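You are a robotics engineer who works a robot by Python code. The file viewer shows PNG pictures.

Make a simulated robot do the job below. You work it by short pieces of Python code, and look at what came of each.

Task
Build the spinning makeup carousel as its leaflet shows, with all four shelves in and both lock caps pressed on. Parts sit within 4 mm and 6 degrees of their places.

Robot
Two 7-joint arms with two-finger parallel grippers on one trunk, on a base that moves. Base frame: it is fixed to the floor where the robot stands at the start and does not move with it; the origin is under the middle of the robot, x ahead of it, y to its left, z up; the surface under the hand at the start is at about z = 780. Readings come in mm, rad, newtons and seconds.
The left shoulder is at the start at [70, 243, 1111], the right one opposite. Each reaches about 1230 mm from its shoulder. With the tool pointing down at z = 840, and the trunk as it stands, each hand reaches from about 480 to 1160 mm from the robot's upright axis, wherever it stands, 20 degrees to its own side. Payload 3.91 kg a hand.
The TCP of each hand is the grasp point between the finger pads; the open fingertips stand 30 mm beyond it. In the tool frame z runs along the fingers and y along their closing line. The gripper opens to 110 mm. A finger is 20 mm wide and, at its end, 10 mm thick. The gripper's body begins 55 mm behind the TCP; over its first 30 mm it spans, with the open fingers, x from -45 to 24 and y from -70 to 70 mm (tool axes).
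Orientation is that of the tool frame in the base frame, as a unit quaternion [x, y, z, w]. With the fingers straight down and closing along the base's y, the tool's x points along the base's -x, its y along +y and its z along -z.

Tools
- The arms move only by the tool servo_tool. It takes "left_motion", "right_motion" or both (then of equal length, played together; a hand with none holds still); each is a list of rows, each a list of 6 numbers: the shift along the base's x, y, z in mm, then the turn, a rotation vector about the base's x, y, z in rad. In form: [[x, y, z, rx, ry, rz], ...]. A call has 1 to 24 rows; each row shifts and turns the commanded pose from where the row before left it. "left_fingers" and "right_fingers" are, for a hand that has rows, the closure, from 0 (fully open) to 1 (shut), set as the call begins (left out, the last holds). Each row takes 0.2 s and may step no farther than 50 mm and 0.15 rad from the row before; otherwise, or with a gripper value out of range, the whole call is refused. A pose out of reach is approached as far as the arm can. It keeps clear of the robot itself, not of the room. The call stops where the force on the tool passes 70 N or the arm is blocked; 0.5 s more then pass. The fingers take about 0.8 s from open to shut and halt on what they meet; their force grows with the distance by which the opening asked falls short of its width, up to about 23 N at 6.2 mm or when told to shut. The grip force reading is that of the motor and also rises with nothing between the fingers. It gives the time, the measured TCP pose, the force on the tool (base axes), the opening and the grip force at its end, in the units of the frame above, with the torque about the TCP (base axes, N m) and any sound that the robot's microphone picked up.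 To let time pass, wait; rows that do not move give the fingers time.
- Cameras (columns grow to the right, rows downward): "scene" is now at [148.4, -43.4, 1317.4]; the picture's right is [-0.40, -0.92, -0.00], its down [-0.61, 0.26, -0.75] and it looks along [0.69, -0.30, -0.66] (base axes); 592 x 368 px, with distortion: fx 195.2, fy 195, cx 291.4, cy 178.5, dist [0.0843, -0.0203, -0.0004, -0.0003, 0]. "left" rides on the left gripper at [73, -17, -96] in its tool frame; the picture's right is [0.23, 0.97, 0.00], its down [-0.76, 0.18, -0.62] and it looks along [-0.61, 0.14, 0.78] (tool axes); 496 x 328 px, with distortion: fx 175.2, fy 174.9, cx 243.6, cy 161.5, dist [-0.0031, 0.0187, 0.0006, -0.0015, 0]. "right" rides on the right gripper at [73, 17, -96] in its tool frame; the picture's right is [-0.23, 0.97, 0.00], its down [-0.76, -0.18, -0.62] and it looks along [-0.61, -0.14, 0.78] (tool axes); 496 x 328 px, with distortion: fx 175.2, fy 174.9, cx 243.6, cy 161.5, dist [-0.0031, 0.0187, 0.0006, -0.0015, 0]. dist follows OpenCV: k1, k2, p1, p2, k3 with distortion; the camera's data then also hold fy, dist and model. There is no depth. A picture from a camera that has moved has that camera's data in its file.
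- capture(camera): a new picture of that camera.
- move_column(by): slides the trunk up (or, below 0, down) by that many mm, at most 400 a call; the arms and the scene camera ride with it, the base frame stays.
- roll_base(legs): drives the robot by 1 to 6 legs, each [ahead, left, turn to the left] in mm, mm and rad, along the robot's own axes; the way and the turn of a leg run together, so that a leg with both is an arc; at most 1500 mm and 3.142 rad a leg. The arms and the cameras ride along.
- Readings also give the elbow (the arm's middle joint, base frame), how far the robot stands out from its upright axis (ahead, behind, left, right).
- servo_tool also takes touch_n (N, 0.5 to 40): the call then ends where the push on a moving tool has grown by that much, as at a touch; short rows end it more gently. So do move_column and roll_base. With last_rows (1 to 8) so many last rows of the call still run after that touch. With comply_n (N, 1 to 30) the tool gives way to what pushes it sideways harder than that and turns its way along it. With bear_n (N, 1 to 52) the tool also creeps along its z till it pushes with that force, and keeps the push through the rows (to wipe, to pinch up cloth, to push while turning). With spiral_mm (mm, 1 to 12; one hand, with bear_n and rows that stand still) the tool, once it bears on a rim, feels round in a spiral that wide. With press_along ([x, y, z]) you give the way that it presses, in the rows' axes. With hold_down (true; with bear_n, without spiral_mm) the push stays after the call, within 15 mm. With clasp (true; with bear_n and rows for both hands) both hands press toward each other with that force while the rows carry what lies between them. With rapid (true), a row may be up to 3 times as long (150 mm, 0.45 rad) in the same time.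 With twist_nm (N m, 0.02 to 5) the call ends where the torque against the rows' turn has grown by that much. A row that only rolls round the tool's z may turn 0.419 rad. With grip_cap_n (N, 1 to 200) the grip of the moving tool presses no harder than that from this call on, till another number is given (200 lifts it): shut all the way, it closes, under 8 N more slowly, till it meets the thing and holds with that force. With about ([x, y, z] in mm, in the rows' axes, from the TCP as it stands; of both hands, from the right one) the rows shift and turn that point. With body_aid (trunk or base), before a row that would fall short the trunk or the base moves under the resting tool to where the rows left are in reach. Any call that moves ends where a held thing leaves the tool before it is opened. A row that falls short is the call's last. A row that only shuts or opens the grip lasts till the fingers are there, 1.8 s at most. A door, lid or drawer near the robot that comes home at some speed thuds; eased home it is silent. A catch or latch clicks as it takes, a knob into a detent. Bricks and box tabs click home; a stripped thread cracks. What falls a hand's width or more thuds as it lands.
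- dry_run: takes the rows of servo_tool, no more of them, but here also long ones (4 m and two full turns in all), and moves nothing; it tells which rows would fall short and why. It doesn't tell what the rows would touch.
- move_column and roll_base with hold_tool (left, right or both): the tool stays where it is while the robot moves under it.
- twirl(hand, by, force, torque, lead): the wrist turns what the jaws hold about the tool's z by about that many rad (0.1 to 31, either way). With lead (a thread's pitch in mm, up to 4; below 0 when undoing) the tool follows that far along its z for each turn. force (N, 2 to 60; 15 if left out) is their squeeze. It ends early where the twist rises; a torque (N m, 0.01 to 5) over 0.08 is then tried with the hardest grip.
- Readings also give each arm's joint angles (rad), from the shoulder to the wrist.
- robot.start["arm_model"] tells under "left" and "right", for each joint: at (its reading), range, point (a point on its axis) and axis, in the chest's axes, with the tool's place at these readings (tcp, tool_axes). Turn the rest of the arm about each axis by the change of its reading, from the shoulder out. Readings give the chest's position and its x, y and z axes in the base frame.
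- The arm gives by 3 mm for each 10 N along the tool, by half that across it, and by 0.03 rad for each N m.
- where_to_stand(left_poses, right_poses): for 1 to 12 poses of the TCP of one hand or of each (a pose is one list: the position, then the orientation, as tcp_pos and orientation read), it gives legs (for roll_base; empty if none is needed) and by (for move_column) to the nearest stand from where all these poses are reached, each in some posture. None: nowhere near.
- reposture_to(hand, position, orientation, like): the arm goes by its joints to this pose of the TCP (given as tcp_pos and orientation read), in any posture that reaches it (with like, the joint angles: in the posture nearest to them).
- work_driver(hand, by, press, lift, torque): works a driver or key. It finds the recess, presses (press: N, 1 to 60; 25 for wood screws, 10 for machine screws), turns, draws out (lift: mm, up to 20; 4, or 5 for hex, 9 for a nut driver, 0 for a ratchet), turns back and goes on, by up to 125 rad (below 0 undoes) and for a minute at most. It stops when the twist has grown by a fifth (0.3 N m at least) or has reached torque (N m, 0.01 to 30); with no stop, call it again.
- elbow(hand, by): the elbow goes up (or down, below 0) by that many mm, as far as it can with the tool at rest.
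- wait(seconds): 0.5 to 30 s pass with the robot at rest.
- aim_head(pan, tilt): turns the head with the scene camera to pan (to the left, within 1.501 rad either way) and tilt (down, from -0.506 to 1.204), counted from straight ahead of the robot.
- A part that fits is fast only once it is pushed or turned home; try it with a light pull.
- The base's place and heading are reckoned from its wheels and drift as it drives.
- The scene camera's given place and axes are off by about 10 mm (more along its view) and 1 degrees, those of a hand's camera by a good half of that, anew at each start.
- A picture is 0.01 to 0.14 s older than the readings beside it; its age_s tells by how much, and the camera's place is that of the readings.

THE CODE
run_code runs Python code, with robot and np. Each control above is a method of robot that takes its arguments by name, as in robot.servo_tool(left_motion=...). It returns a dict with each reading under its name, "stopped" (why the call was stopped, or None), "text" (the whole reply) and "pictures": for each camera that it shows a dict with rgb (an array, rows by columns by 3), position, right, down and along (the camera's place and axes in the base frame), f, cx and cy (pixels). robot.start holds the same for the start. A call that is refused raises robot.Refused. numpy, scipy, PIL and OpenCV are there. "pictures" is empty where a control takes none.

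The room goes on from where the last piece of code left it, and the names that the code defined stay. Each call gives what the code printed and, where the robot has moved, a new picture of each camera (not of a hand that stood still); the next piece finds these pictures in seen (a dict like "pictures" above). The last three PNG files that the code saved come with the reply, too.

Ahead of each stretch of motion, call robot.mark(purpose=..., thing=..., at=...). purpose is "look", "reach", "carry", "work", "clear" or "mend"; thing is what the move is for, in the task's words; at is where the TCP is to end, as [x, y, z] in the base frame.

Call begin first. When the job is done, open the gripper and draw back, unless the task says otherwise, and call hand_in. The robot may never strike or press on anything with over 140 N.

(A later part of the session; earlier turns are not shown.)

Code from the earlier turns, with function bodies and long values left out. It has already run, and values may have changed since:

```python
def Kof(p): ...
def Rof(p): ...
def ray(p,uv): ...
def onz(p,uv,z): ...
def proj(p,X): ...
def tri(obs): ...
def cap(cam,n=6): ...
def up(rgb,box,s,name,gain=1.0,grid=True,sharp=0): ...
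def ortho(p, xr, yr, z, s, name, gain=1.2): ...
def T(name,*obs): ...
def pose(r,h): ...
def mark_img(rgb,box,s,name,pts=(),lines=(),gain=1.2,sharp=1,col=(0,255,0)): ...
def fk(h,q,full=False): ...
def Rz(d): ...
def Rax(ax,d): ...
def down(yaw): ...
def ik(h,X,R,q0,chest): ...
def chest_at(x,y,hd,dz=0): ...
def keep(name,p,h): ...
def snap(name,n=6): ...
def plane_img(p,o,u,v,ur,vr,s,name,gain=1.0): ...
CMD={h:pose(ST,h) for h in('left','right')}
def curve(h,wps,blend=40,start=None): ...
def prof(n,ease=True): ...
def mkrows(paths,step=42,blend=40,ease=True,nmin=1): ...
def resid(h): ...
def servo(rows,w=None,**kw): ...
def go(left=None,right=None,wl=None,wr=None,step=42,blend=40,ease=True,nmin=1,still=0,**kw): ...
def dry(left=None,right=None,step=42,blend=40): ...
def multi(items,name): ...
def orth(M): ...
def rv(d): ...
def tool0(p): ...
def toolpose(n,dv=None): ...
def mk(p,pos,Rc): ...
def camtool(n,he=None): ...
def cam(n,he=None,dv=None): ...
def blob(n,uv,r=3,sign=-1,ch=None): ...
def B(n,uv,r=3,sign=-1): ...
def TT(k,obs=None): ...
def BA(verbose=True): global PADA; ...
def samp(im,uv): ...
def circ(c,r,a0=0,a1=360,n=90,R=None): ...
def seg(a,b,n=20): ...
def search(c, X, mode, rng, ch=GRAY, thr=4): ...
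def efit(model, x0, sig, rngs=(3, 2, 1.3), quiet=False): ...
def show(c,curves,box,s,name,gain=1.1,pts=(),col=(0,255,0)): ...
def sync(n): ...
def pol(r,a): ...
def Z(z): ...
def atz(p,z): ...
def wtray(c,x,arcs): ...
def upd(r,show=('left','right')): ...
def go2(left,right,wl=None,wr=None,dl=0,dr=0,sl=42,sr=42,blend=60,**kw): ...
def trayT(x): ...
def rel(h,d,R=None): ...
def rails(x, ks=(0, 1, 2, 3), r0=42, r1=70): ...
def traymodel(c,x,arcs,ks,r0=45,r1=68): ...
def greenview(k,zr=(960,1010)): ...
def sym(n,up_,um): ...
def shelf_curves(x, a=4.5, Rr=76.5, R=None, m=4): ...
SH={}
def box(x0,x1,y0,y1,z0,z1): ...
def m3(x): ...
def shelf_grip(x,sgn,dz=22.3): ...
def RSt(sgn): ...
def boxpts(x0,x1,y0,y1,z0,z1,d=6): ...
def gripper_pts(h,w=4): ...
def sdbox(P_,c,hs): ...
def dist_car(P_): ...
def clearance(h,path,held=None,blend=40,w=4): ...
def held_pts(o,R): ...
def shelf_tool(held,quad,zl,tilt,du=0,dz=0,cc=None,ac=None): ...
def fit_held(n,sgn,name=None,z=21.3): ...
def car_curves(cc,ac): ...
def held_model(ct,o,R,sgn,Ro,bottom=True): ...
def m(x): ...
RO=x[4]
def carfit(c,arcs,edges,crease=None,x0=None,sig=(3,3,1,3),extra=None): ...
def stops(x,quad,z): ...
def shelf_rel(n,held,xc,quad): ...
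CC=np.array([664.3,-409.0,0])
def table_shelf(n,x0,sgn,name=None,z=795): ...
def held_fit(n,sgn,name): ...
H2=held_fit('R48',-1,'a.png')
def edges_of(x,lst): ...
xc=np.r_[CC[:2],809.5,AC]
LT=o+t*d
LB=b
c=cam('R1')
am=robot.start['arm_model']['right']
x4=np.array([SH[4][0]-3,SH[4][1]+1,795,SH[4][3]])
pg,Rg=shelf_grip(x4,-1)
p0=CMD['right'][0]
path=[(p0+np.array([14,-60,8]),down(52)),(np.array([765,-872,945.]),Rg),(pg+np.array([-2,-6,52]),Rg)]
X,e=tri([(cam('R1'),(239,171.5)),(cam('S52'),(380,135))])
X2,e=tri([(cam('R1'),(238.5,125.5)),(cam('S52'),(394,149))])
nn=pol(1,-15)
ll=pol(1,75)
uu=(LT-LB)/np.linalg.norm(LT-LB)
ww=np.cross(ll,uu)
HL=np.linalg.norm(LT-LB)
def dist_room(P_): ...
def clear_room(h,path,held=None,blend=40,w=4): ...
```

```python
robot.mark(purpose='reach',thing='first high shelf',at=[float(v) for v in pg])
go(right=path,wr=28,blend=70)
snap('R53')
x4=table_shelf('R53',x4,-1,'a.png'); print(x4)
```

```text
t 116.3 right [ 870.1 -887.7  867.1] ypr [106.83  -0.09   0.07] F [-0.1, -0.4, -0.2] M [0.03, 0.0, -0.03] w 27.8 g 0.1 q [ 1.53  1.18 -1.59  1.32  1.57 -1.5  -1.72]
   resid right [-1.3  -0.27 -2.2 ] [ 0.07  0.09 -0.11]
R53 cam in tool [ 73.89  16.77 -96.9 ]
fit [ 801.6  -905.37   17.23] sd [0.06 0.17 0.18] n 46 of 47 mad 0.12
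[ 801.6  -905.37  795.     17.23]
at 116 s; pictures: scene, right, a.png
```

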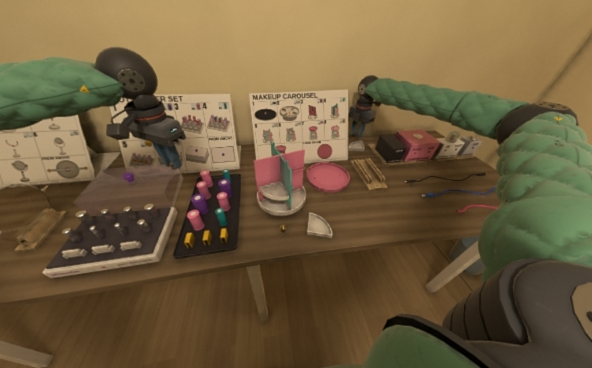

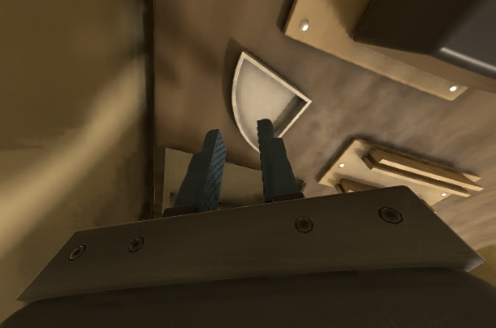

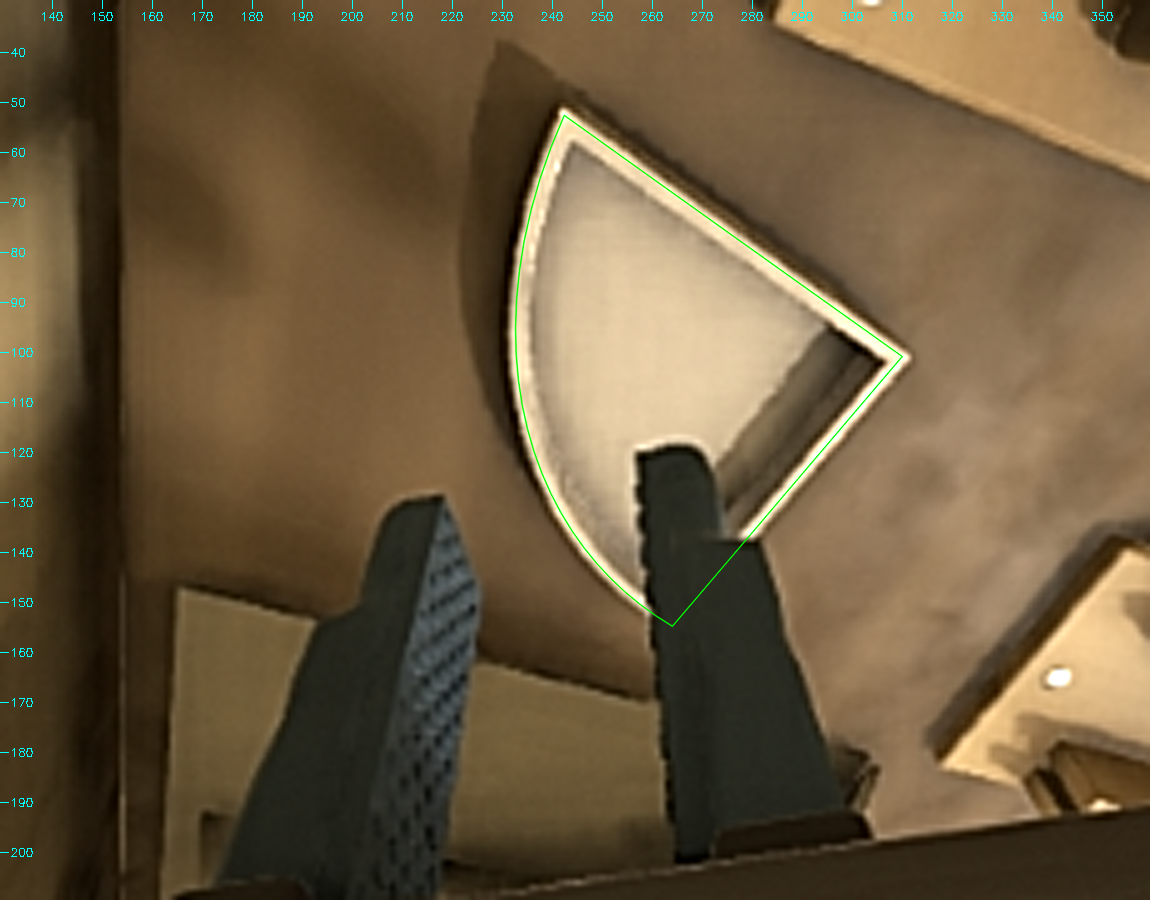

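```python
pg,Rg=shelf_grip(x4,-1,22.2); pg=pg-pol(1.0,x4[3])
d=pg-toolpose('R53')[0]; print(pg,d,toolpose('R53')[0])
p1=CMD['right'][0]+d
go(right=[(p1+Z(18),Rg),(p1,Rg)],wr=18,step=18,blend=12)
```

```text
[ 874.16 -882.87  817.2 ] [  3.79   5.21 -50.35] [ 870.37 -888.09  867.55]
t 117.6 right [ 873.4 -883.6  817.6] ypr [107.25  -0.18   0.14] F [-0.1, 0.6, 0.4] M [0.02, -0.02, -0.01] w 18.0 g 0.1 q [ 1.46  1.16 -1.59  1.3   1.56 -1.44 -1.72]
   resid right [-1.79 -1.38 -1.35] [0.14 0.18 0.02]
at 118 s; pictures: scene, right
```

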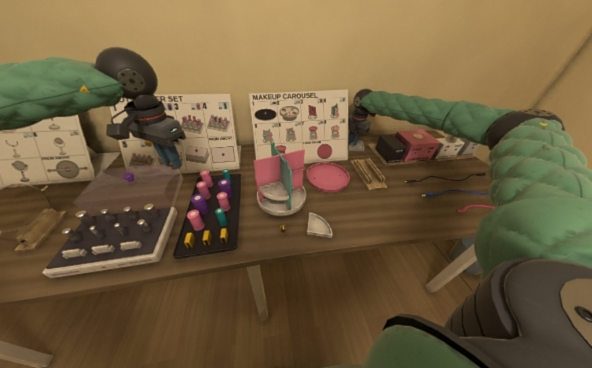

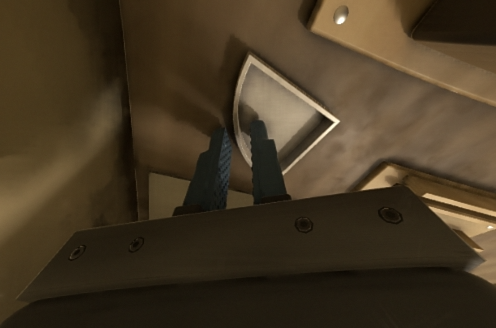

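```python
servo({'right':[[0]*6]*2},{'right':0})
snap('R54'); H3=held_fit('R54',-1,'a.png'); print(H3[0],H2[0]); print(toolpose('R54')[0])
```

```text
{'left_mean force': [-0.16, -0.16, -0.28], 'right_mean force': [0.03, -0.01, 0.24]}
t 118.3 right [ 873.3 -882.   816.4] ypr [107.25  -0.44   0.18] F [0.1, -0.1, -0.5] M [0.03, 0.02, -0.01] w 2.0 g 23.2 q [ 1.46  1.15 -1.59  1.3   1.56 -1.44 -1.72]
   resid right [-1.89  0.22 -2.55] [0.36 0.3  0.02]
R54 cam in tool [ 73.67  14.61 -97.02]
fit [ 0.09 74.69 21.86 -0.13] sd [0.14 0.08 0.07 0.16] n 31 of 31 mad 0.16
[ 0.09 74.69 21.86] [ 0.75 74.56 19.06]
[ 874.54 -881.98  816.89]
at 118 s; pictures: scene, right, a.png
```

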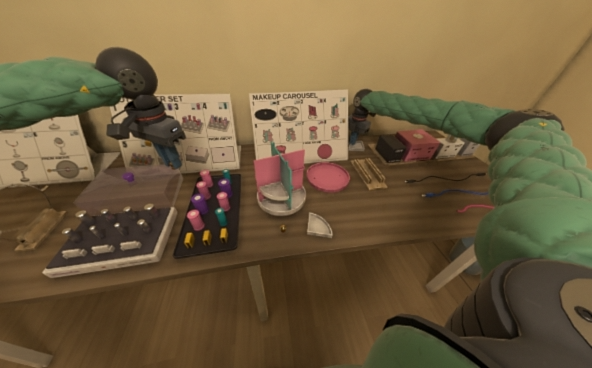

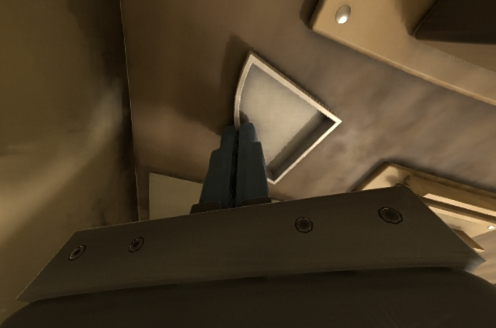

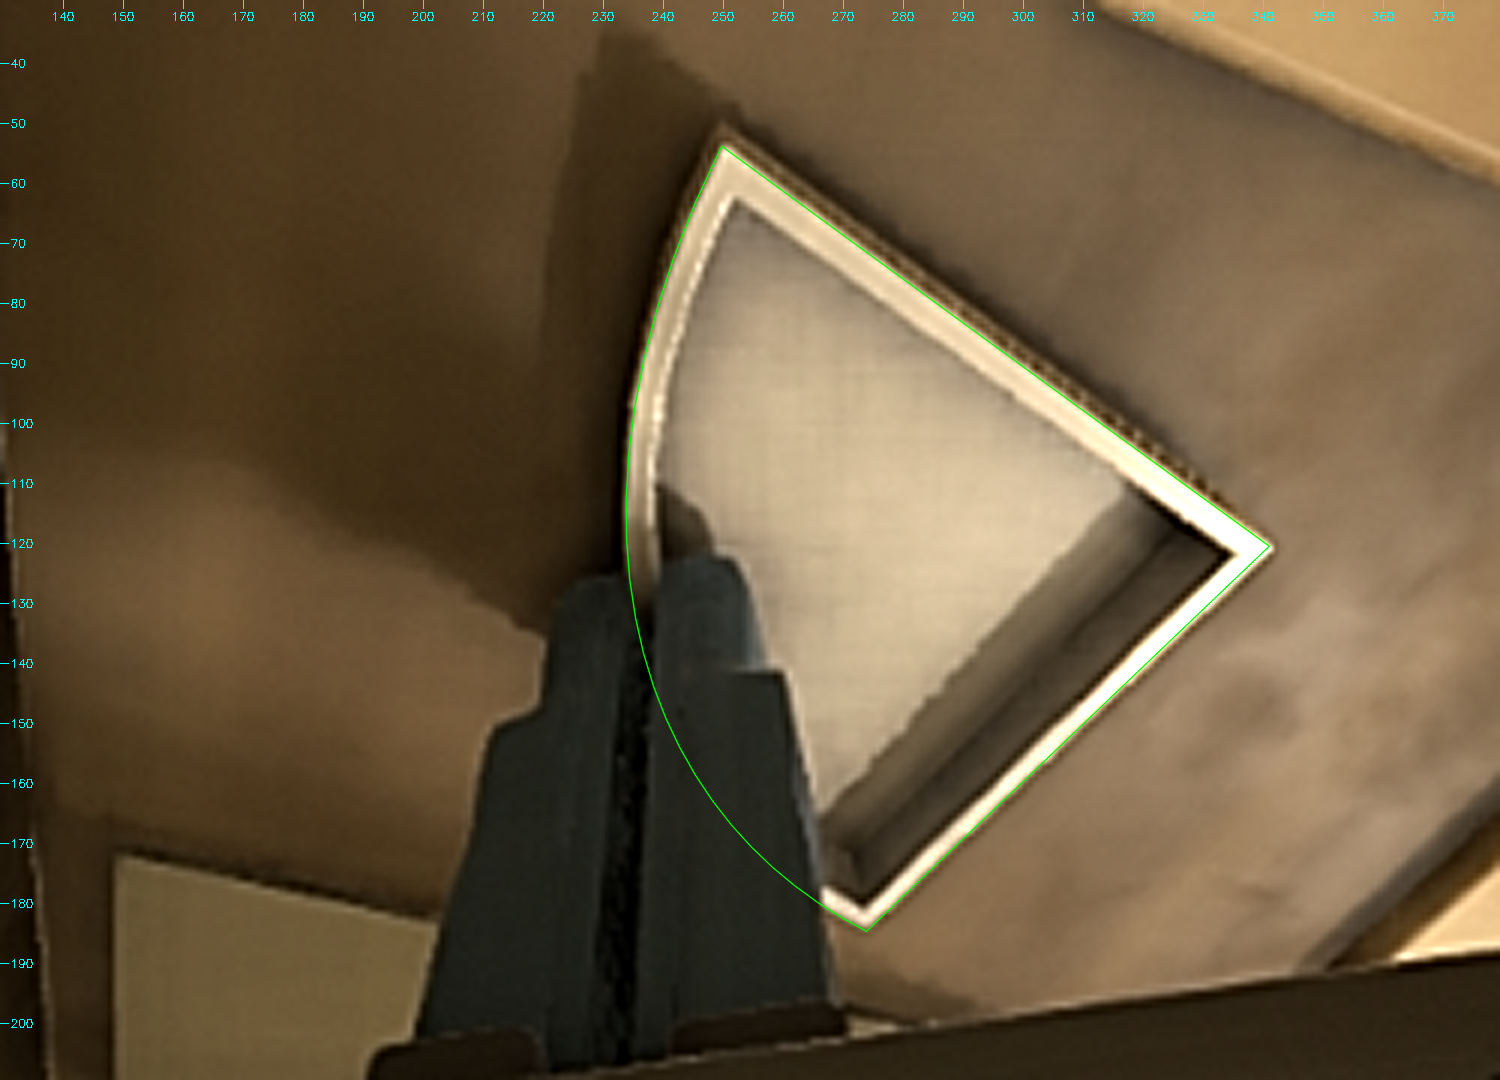

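```python
ph,Rh=shelf_tool(H3,45,906,1.0,5,14); pt,_=shelf_tool(H3,45,906,1.0,0.3); print(ph,pt)
p0=CMD['right'][0]; o45=pol(1,45)
path=[(p0+np.array([-4,-4,55]),None),(np.array([775,-865,960.]),None),(np.array([775,-470,1045.]),Rh),(atz(ph+o45*24,1040),Rh),(ph+o45*6+Z(30),Rh),(ph,Rh)]
hp=held_pts(*H3)
clearance('right',path,hp,blend=60); clear_room('right',path,hp,60); dry(right=path,blend=60)
print(CMD['left'][0])
```

```text
[ 720.94 -352.47  956.54] [ 717.62 -355.79  942.54]
{'body': (25.3, 1.0), 'bulge': (42.2, 1.0), 'cam': (60.4, 1.0), 'fing': (26.8, 0.82), 'wrist': (76.3, 1.0), 'held': (4.6, 1.0)}
{'leaflet': (19.2, 'bulge', 0.05), 'wall': (23.0, 'body', 0.0), 'pack': (34.3, 'held', 0.16)}
every row is in reach
[ 717. -120. 1010.]
at 118 s; pictures: scene
```

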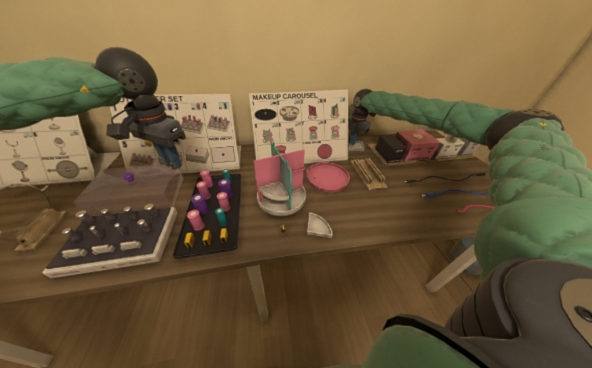

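```python
robot.mark(purpose='carry',thing='first high shelf',at=[float(v) for v in pt])
go(right=path,blend=60,step=40)
snap('R55'); shelf_rel('R55',H3,xc,45)
c=cam('R55'); t,R=toolpose('R55'); o=t+R@H3[0]; Rs=R@H3[1]
show(c,stops(xc,45,906)+shelf_curves(o,3,RO,Rs,0)+edges_of(xc,[(0,1,810,975),(0,-1,810,975),(90,-1,810,975)])+[seg(atz(CC,975)+pol(2,90),atz(CC,975)+pol(2,90)+pol(82.4,0),10),seg(atz(CC,975)+pol(2,0),atz(CC,975)+pol(2,0)+pol(82.4,90),10)],(200,0,440,220),5,'a.png',1.5)
```

```text
t 123.2 right [ 718.2 -351.8  954.2] ypr [135.08  -0.14   1.17] F [0.2, -0.4, -0.5] M [0.01, 0.0, -0.01] w 2.0 g 22.7 q [ 1.63  0.82 -1.55  2.06  1.64 -1.62 -1.12]
   resid right [-2.74  0.67 -2.34] [-0.02  0.22  0.21]
R55 cam in tool [ 74.28  16.21 -96.06]
corner, end1, end2 (bottom) in quadrant axes
 [[  4.33   6.78 918.81]
 [ 77.92   7.   917.6 ]
 [  4.09  80.37 917.97]]
at 123 s; pictures: scene, right, a.png
```

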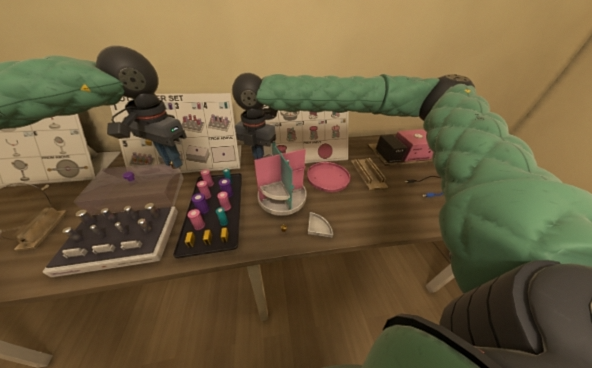

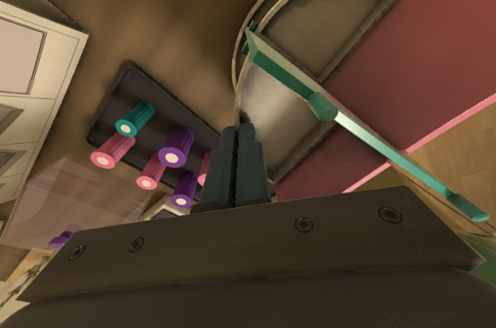

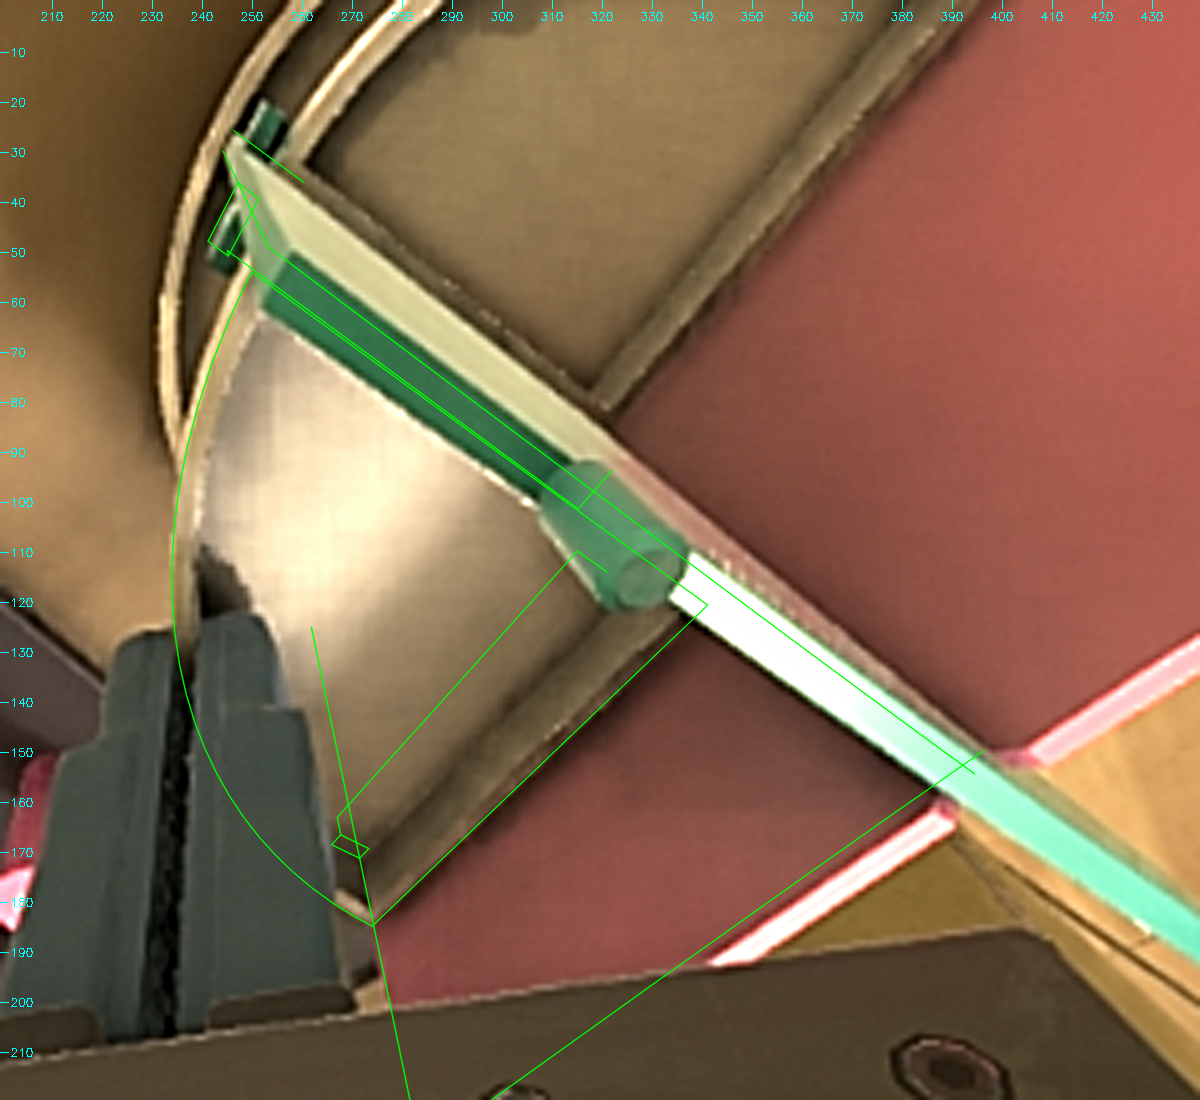

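```python
c=cam('R55')
up(c['rgb'],(225,5,295,75),12,'a.png',1.6)
up(c['rgb'],(370,130,496,235),8,'b.png',1.2)
```

```text
at 123 s; pictures: a.png, b.png
```

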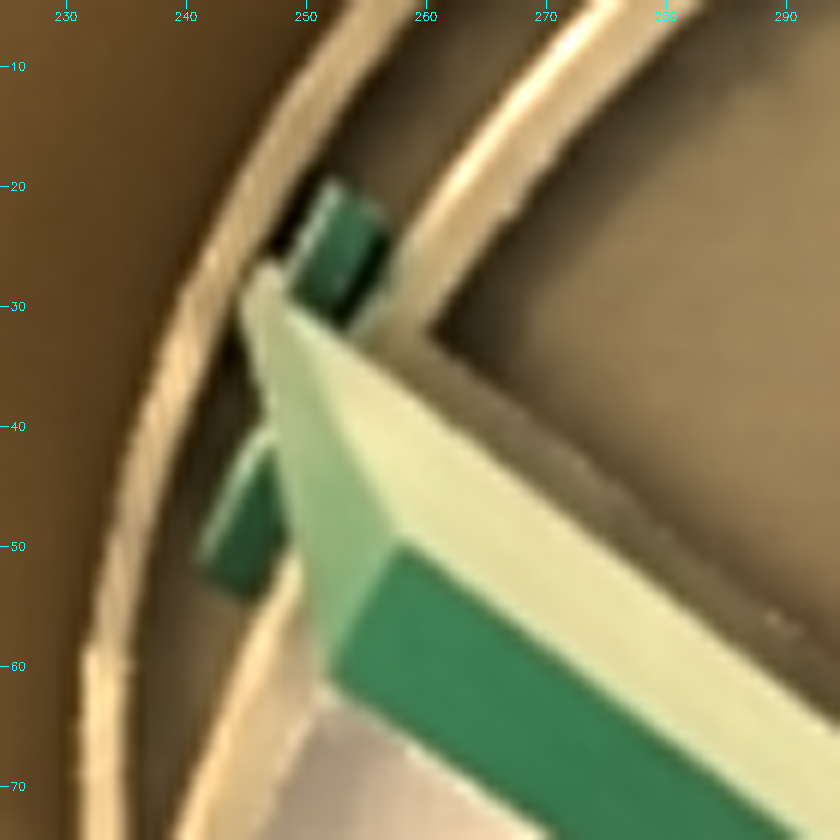

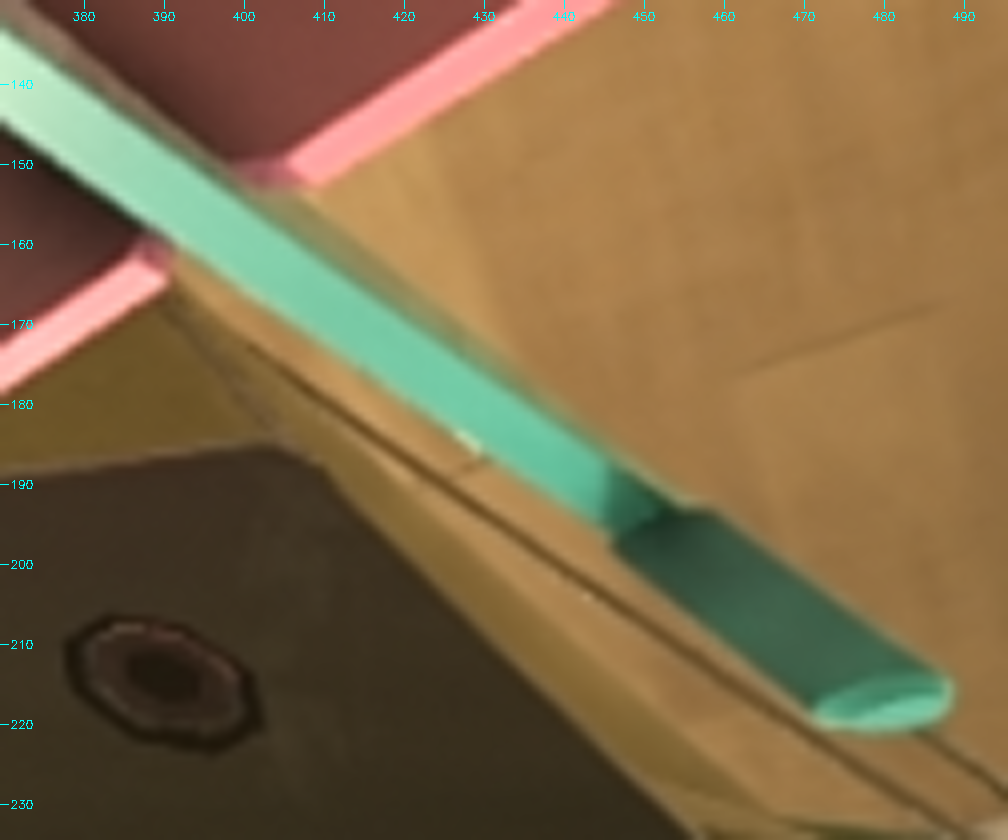

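```python
obs=[((251.5,60.8),(82.4,2,975)),((257.8,49),(82.4,-2,975)),((329.3,114.3),(55,0,988)),((481,218),(-55,0,988)),((386,160.5),(2,4,975)),((390.5,164.5),(-2,4,975)),((404.8,149),(2,-4,975)),((409,152.5),(-2,-4,975)),((241.3,51.3),(82.4,9,911.5)),((245,54.5),(79.4,9,911.5)),((253,19.5),(82.4,-9,861)),((244,29.5),(82.4,2,800)),((246.5,25.5),(82.4,-2,800))]
for uv,X in obs:
    P_=atz(CC,0)+np.array(X); print(X,(onz(c,uv,X[2])[0]-P_).round(1))
for z in (975,978,981):
    print(z,[ (onz(c,uv,z)[0]-atz(CC,0)).round(1) for uv in [(251.5,60.8),(257.8,49),(386,160.5),(390.5,164.5),(404.8,149),(409,152.5)]])
for z in (986,988,990,992):
    print(z,[ (onz(c,uv,z)[0]-atz(CC,0)).round(1) for uv in [(329.3,114.3),(481,218)]])
```

```text
(82.4, 2, 975) [-1.4  3.1  0. ]
(82.4, -2, 975) [-1.3  3.2  0. ]
(55, 0, 988) [-2.9  3.2  0. ]
(-55, 0, 988) [-5.3  2.7  0. ]
(2, 4, 975) [-2.3  2.3  0. ]
(-2, 4, 975) [-2.7  2.7  0. ]
(2, -4, 975) [-3.   1.8  0. ]
(-2, -4, 975) [-2.8  1.8  0. ]
(82.4, 9, 911.5) [-1.1  1.6  0. ]
(79.4, 9, 911.5) [-1.   1.8  0. ]
(82.4, -9, 861) [-1.1  1.   0. ]
(82.4, 2, 800) [-0.1  0.1  0. ]
(82.4, -2, 800) [-0.6 -0.3  0. ]
975 [array([ 81. ,   5.1, 975. ]), array([ 81.1,   1.2, 975. ]), array([ -0.3,   6.3, 975. ]), array([ -4.7,   6.7, 975. ]), array([ -1. ,  -2.2, 975. ]), array([ -4.8,  -2.2, 975. ])]
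978 [array([ 81.4,   4.8, 978. ]), array([ 81.5,   1.1, 978. ]), array([  3.7,   6. , 978. ]), array([ -0.5,   6.3, 978. ]), array([  3. ,  -2.2, 978. ]), array([ -0.6,  -2.1, 978. ])]
981 [array([ 81.7,   4.5, 981. ]), array([ 81.8,   1. , 981. ]), array([  7.7,   5.6, 981. ]), array([  3.7,   5.9, 981. ]), array([  7. ,  -2.2, 981. ]), array([  3.6,  -2.1, 981. ])]
986 [array([ 50.7,   3.4, 986. ]), array([-65.8,   2.9, 986. ])]
988 [array([ 52.1,   3.2, 988. ]), array([-60.3,   2.7, 988. ])]
990 [array([ 53.5,   3. , 990. ]), array([-54.8,   2.5, 990. ])]
992 [array([ 54.8,   2.8, 992. ]), array([-49.3,   2.4, 992. ])]
at 123 s; pictures: none, as the robot has not moved
```

```python
rows=[[-0.7,-1.0,-2,0,0,0],[-0.7,-1.0,-2,0,0,0]]+[[0,0,-2,0,0,0]]*5
r=servo({'right':rows},touch_n=4)
snap('R56'); shelf_rel('R56',H3,xc,45)
c=cam('R56'); t,R=toolpose('R56'); o=t+R@H3[0]; Rs=R@H3[1]
show(c,shelf_curves(o,3,RO,Rs,0),(200,0,440,220),5,'a.png',1.5); up(c['rgb'],(225,5,295,75),12,'b.png',1.6)
```

```text
STOPPED: stopped in row 7 (right hand): the force on the tool changed by as much as was asked; the commanded pose now lies on the row's line, as far along as the tool got
t 125.2 right [ 718.4 -353.6  943.6] ypr [134.82  -0.28   1.11] F [-0.1, 0.6, 1.8] M [0.03, 0.04, 0.0] w 2.0 g 23.3 q [ 1.62  0.83 -1.55  2.06  1.62 -1.61 -1.11]
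   resid right [-1.14  0.87  1.06] [ 0.12  0.28 -0.05]
R56 cam in tool [ 73.54  17.62 -96.54]
corner, end1, end2 (bottom) in quadrant axes
 [[  3.5    4.99 908.41]
 [ 77.08   4.82 907.13]
 [  3.65  78.59 907.65]]
at 125 s; pictures: scene, right, a.png, b.png
```

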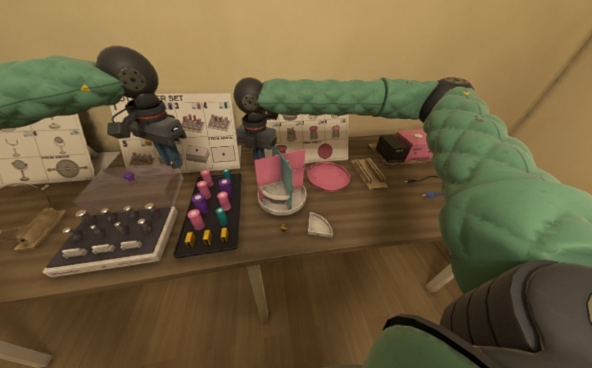

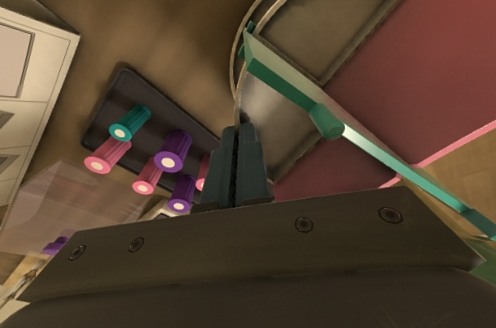

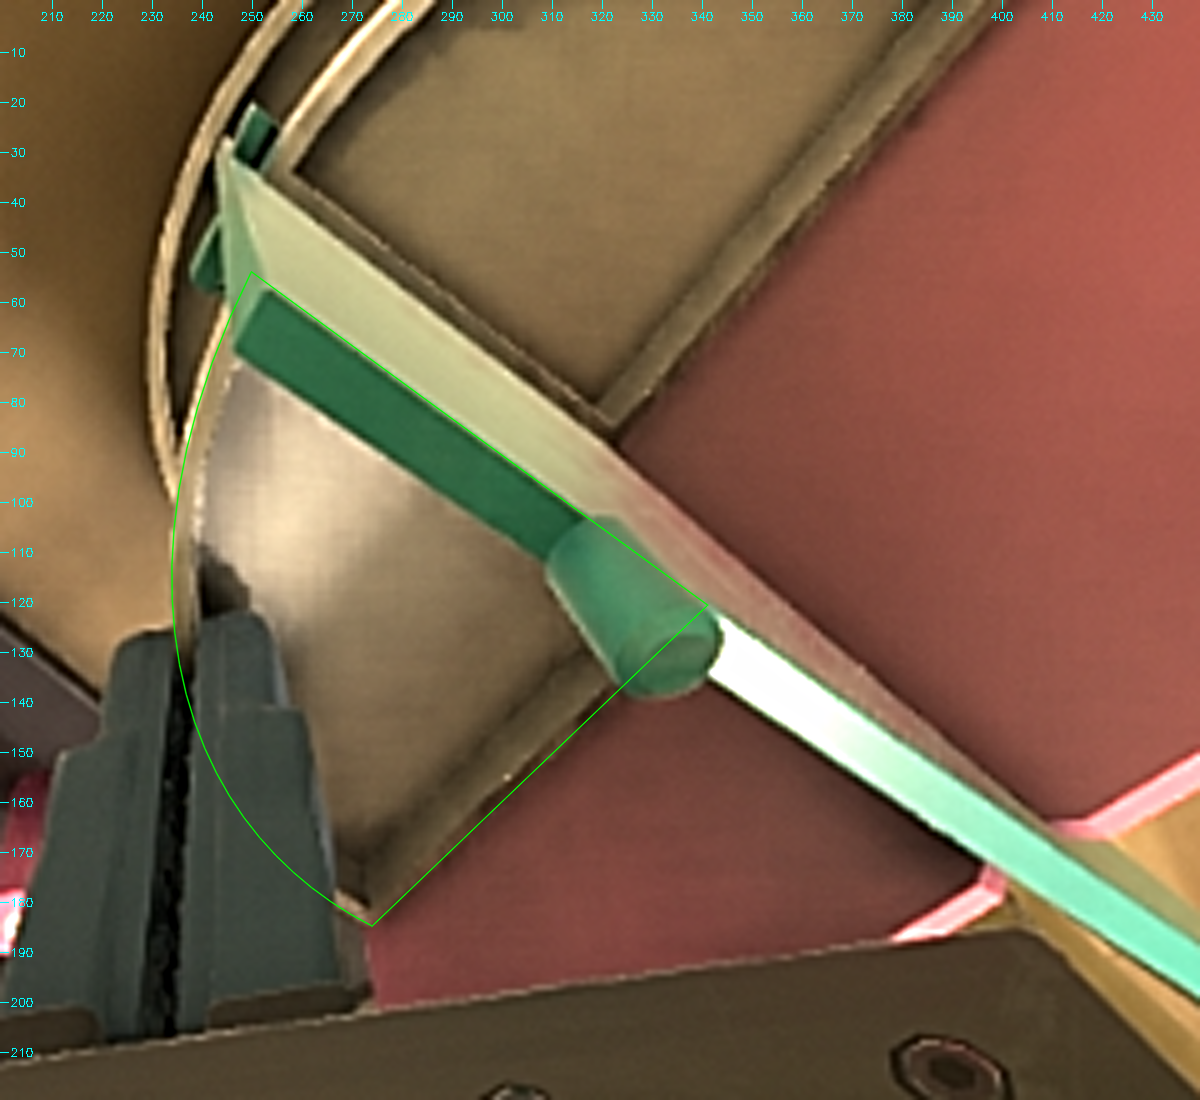

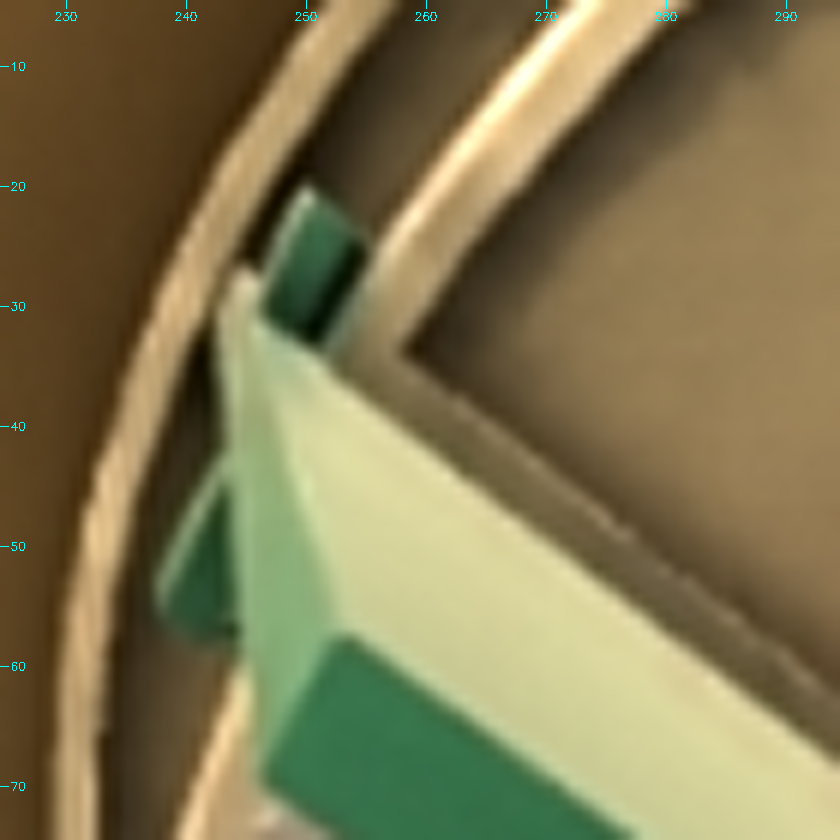

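```python
p0,R0=CMD['right']
pu=atz(p0+o45*4,1032)
robot.mark(purpose='clear',thing='first high shelf',at=[float(v) for v in pu])
servo({'right':[[0]*6]*2},{'right':14})
go(right=[(p0+Z(25),None),(pu,None)],step=28,blend=15)
snap('R57'); c=cam('R57')
S3=[CC[0],CC[1]+1.8,922,45]
show(c,shelf_curves(S3,3,RO,m=0)+stops(xc,45,906),(200,0,400,170),6,'a.png',1.5)
up(c['rgb'],(200,0,400,170),6,'b.png',1.5)
```

```text
{'left_mean force': [0.19, 0.1, 0.07], 'right_mean force': [0.01, 0.0, 0.61]}
t 126.2 right [ 718.4 -353.9  943.1] ypr [134.71  -0.43   1.05] F [0.2, 0.4, 0.4] M [-0.02, 0.01, -0.05] w 14.2 g 0.0 q [ 1.61  0.83 -1.55  2.06  1.62 -1.61 -1.11]
   resid right [ 0.  -0.3 -0.5] [ 0.15  0.06 -0.11]
t 127.6 right [ 720.4 -352.8 1033.2] ypr [134.71  -0.39   1.15] F [0.1, 0.5, -0.3] M [0.0, 0.0, 0.0] w 14.2 g 0.2 q [ 1.71  0.81 -1.49  2.03  1.75 -1.7  -1.12]
   resid right [-0.83 -2.03  1.2 ] [ 0.04  0.1  -0.11]
R57 cam in tool [ 73.95  15.13 -95.62]
at 128 s; pictures: scene, right, a.png, b.png
```

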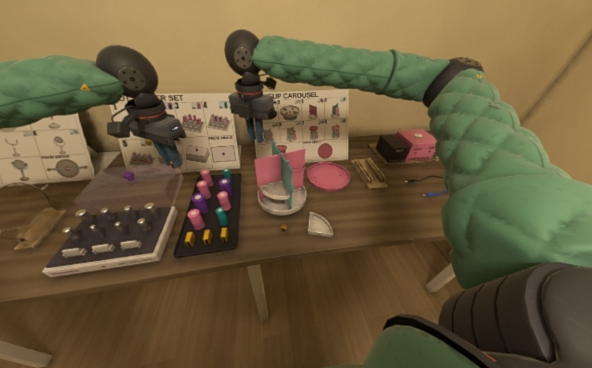

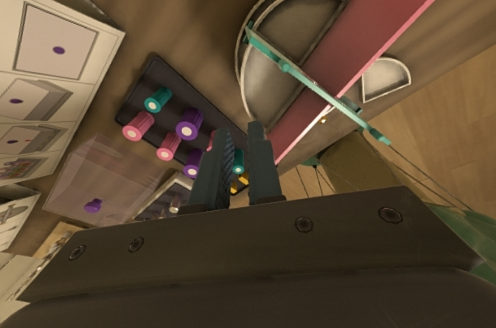

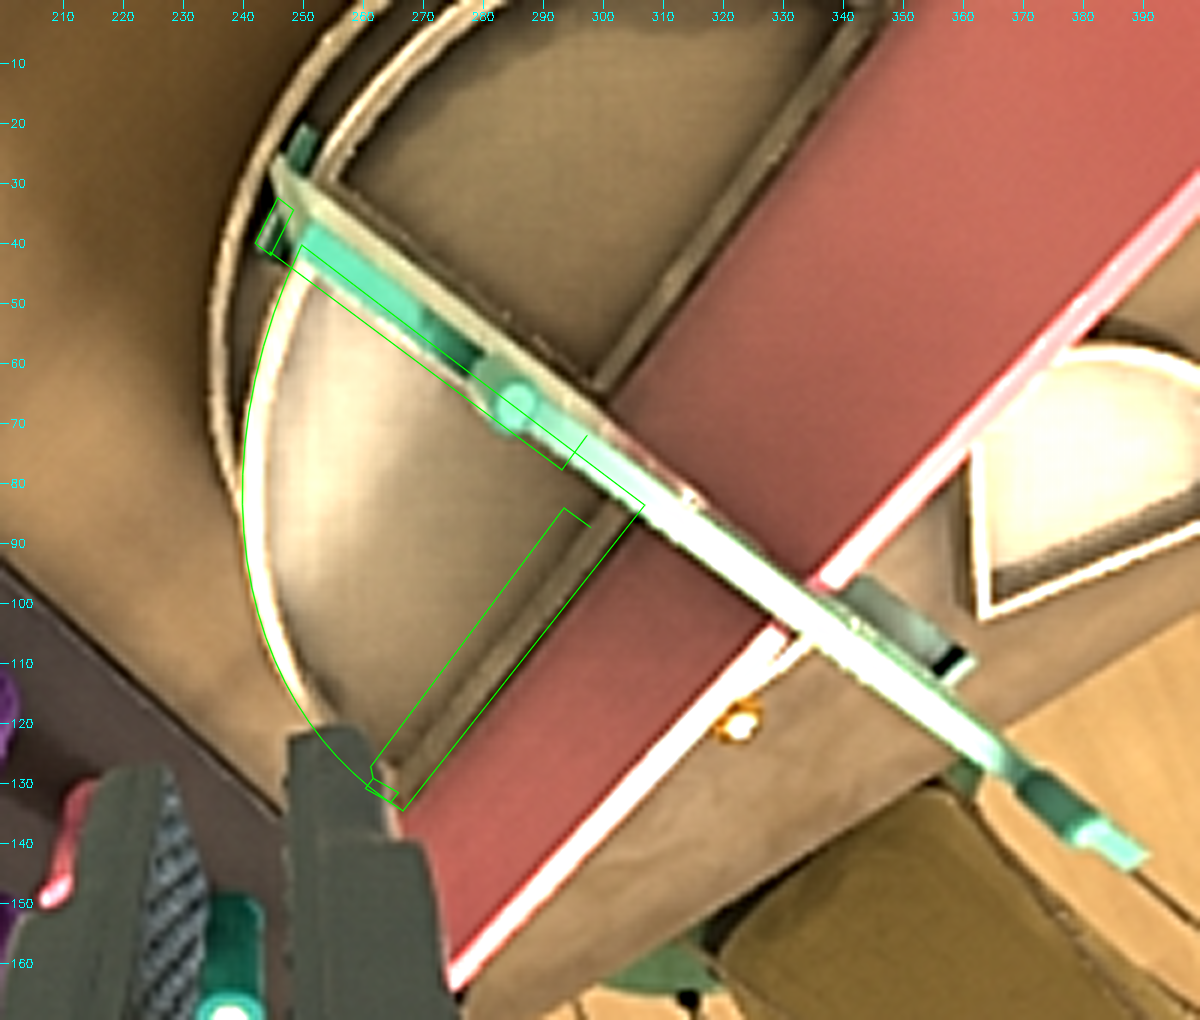

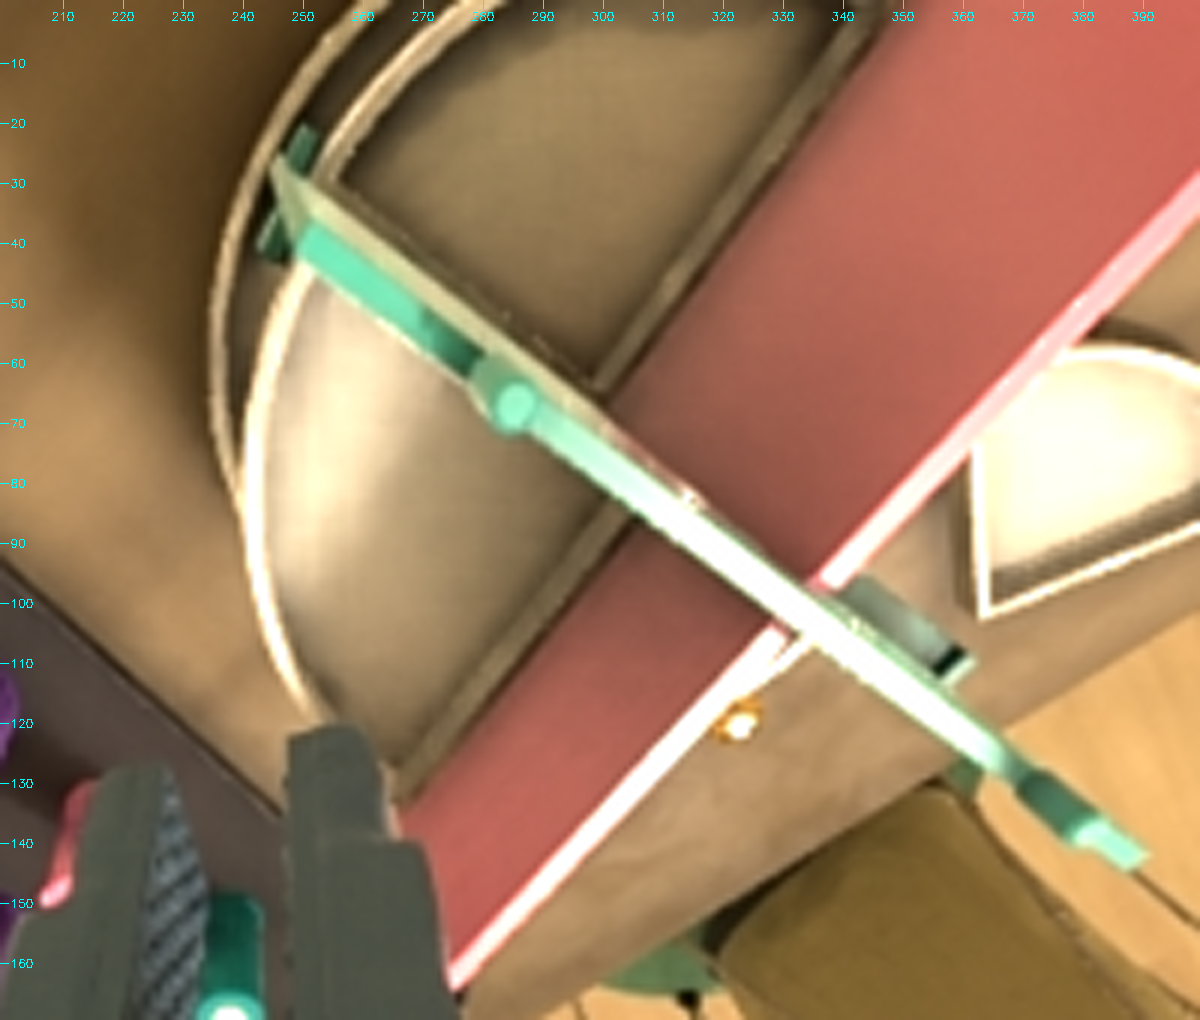

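```python
x1=np.array([490.9,-427,795,-77.7])
show(c,shelf_curves(x1,3,RO,m=0),(345,40,425,115),10,'a.png',1.1)
pg,Rg=shelf_grip(x1,1); print(pg)
p0=CMD['right'][0]
path=[(np.array([560,-480,1040.]),down(170)),(pg+np.array([0,-4,130]),Rg),(pg+np.array([0,0,50]),Rg)]
clearance('right',path+[(pg,Rg)],None,blend=70,w=28)
dry(right=path+[(pg,Rg)],blend=70)
```

```text
[ 507.29 -502.19  817.3 ]
{'body': (70.9, 0.71), 'bulge': (106.7, 0.18), 'cam': (58.7, 0.93), 'fing': (16.2, 0.29), 'wrist': (55.0, 0.93)}
every row is in reach
at 128 s; pictures: scene, a.png
```

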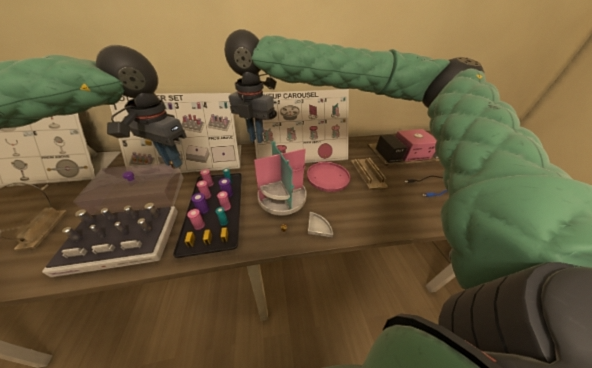

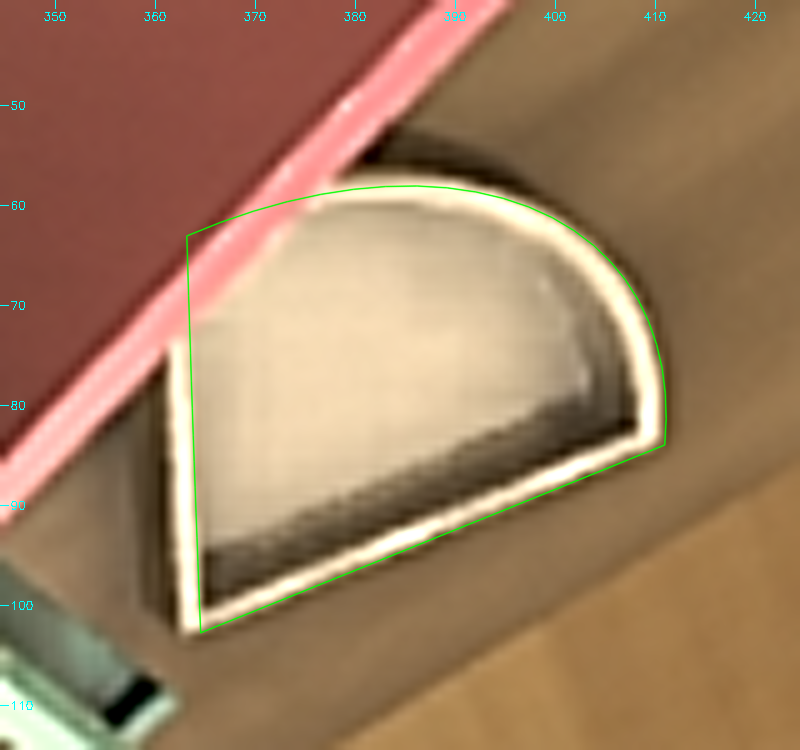

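```python
x1=np.array([493.4,-427,795,-77.7]); pg,Rg=shelf_grip(x1,1)
path=[(np.array([562,-480,1040.]),down(170)),(pg+np.array([0,-4,130]),Rg),(pg+np.array([0,0,50]),Rg)]
robot.mark(purpose='reach',thing='second high shelf',at=[float(v) for v in pg])
go(right=path,wr=24,blend=70)
snap('R58')
x1=table_shelf('R58',x1,1,'a.png'); print(x1)
```

```text
t 130.4 right [ 509.6 -502.6  868.5] ypr [-167.95   -0.1    -0.13] F [0.5, 0.3, 0.9] M [-0.02, -0.01, 0.0] w 24.0 g 0.0 q [ 1.44  1.32 -1.55  2.52  1.46 -1.53 -2.15]
   resid right [-0.19 -0.41  1.2 ] [ 0.1   0.13 -0.25]
R58 cam in tool [ 75.06  18.61 -95.67]
fit [ 491.42 -425.14  -76.94] sd [0.19 0.11 0.2 ] n 47 of 47 mad 0.28
[ 491.42 -425.14  795.    -76.94]
at 130 s; pictures: scene, right, a.png
```

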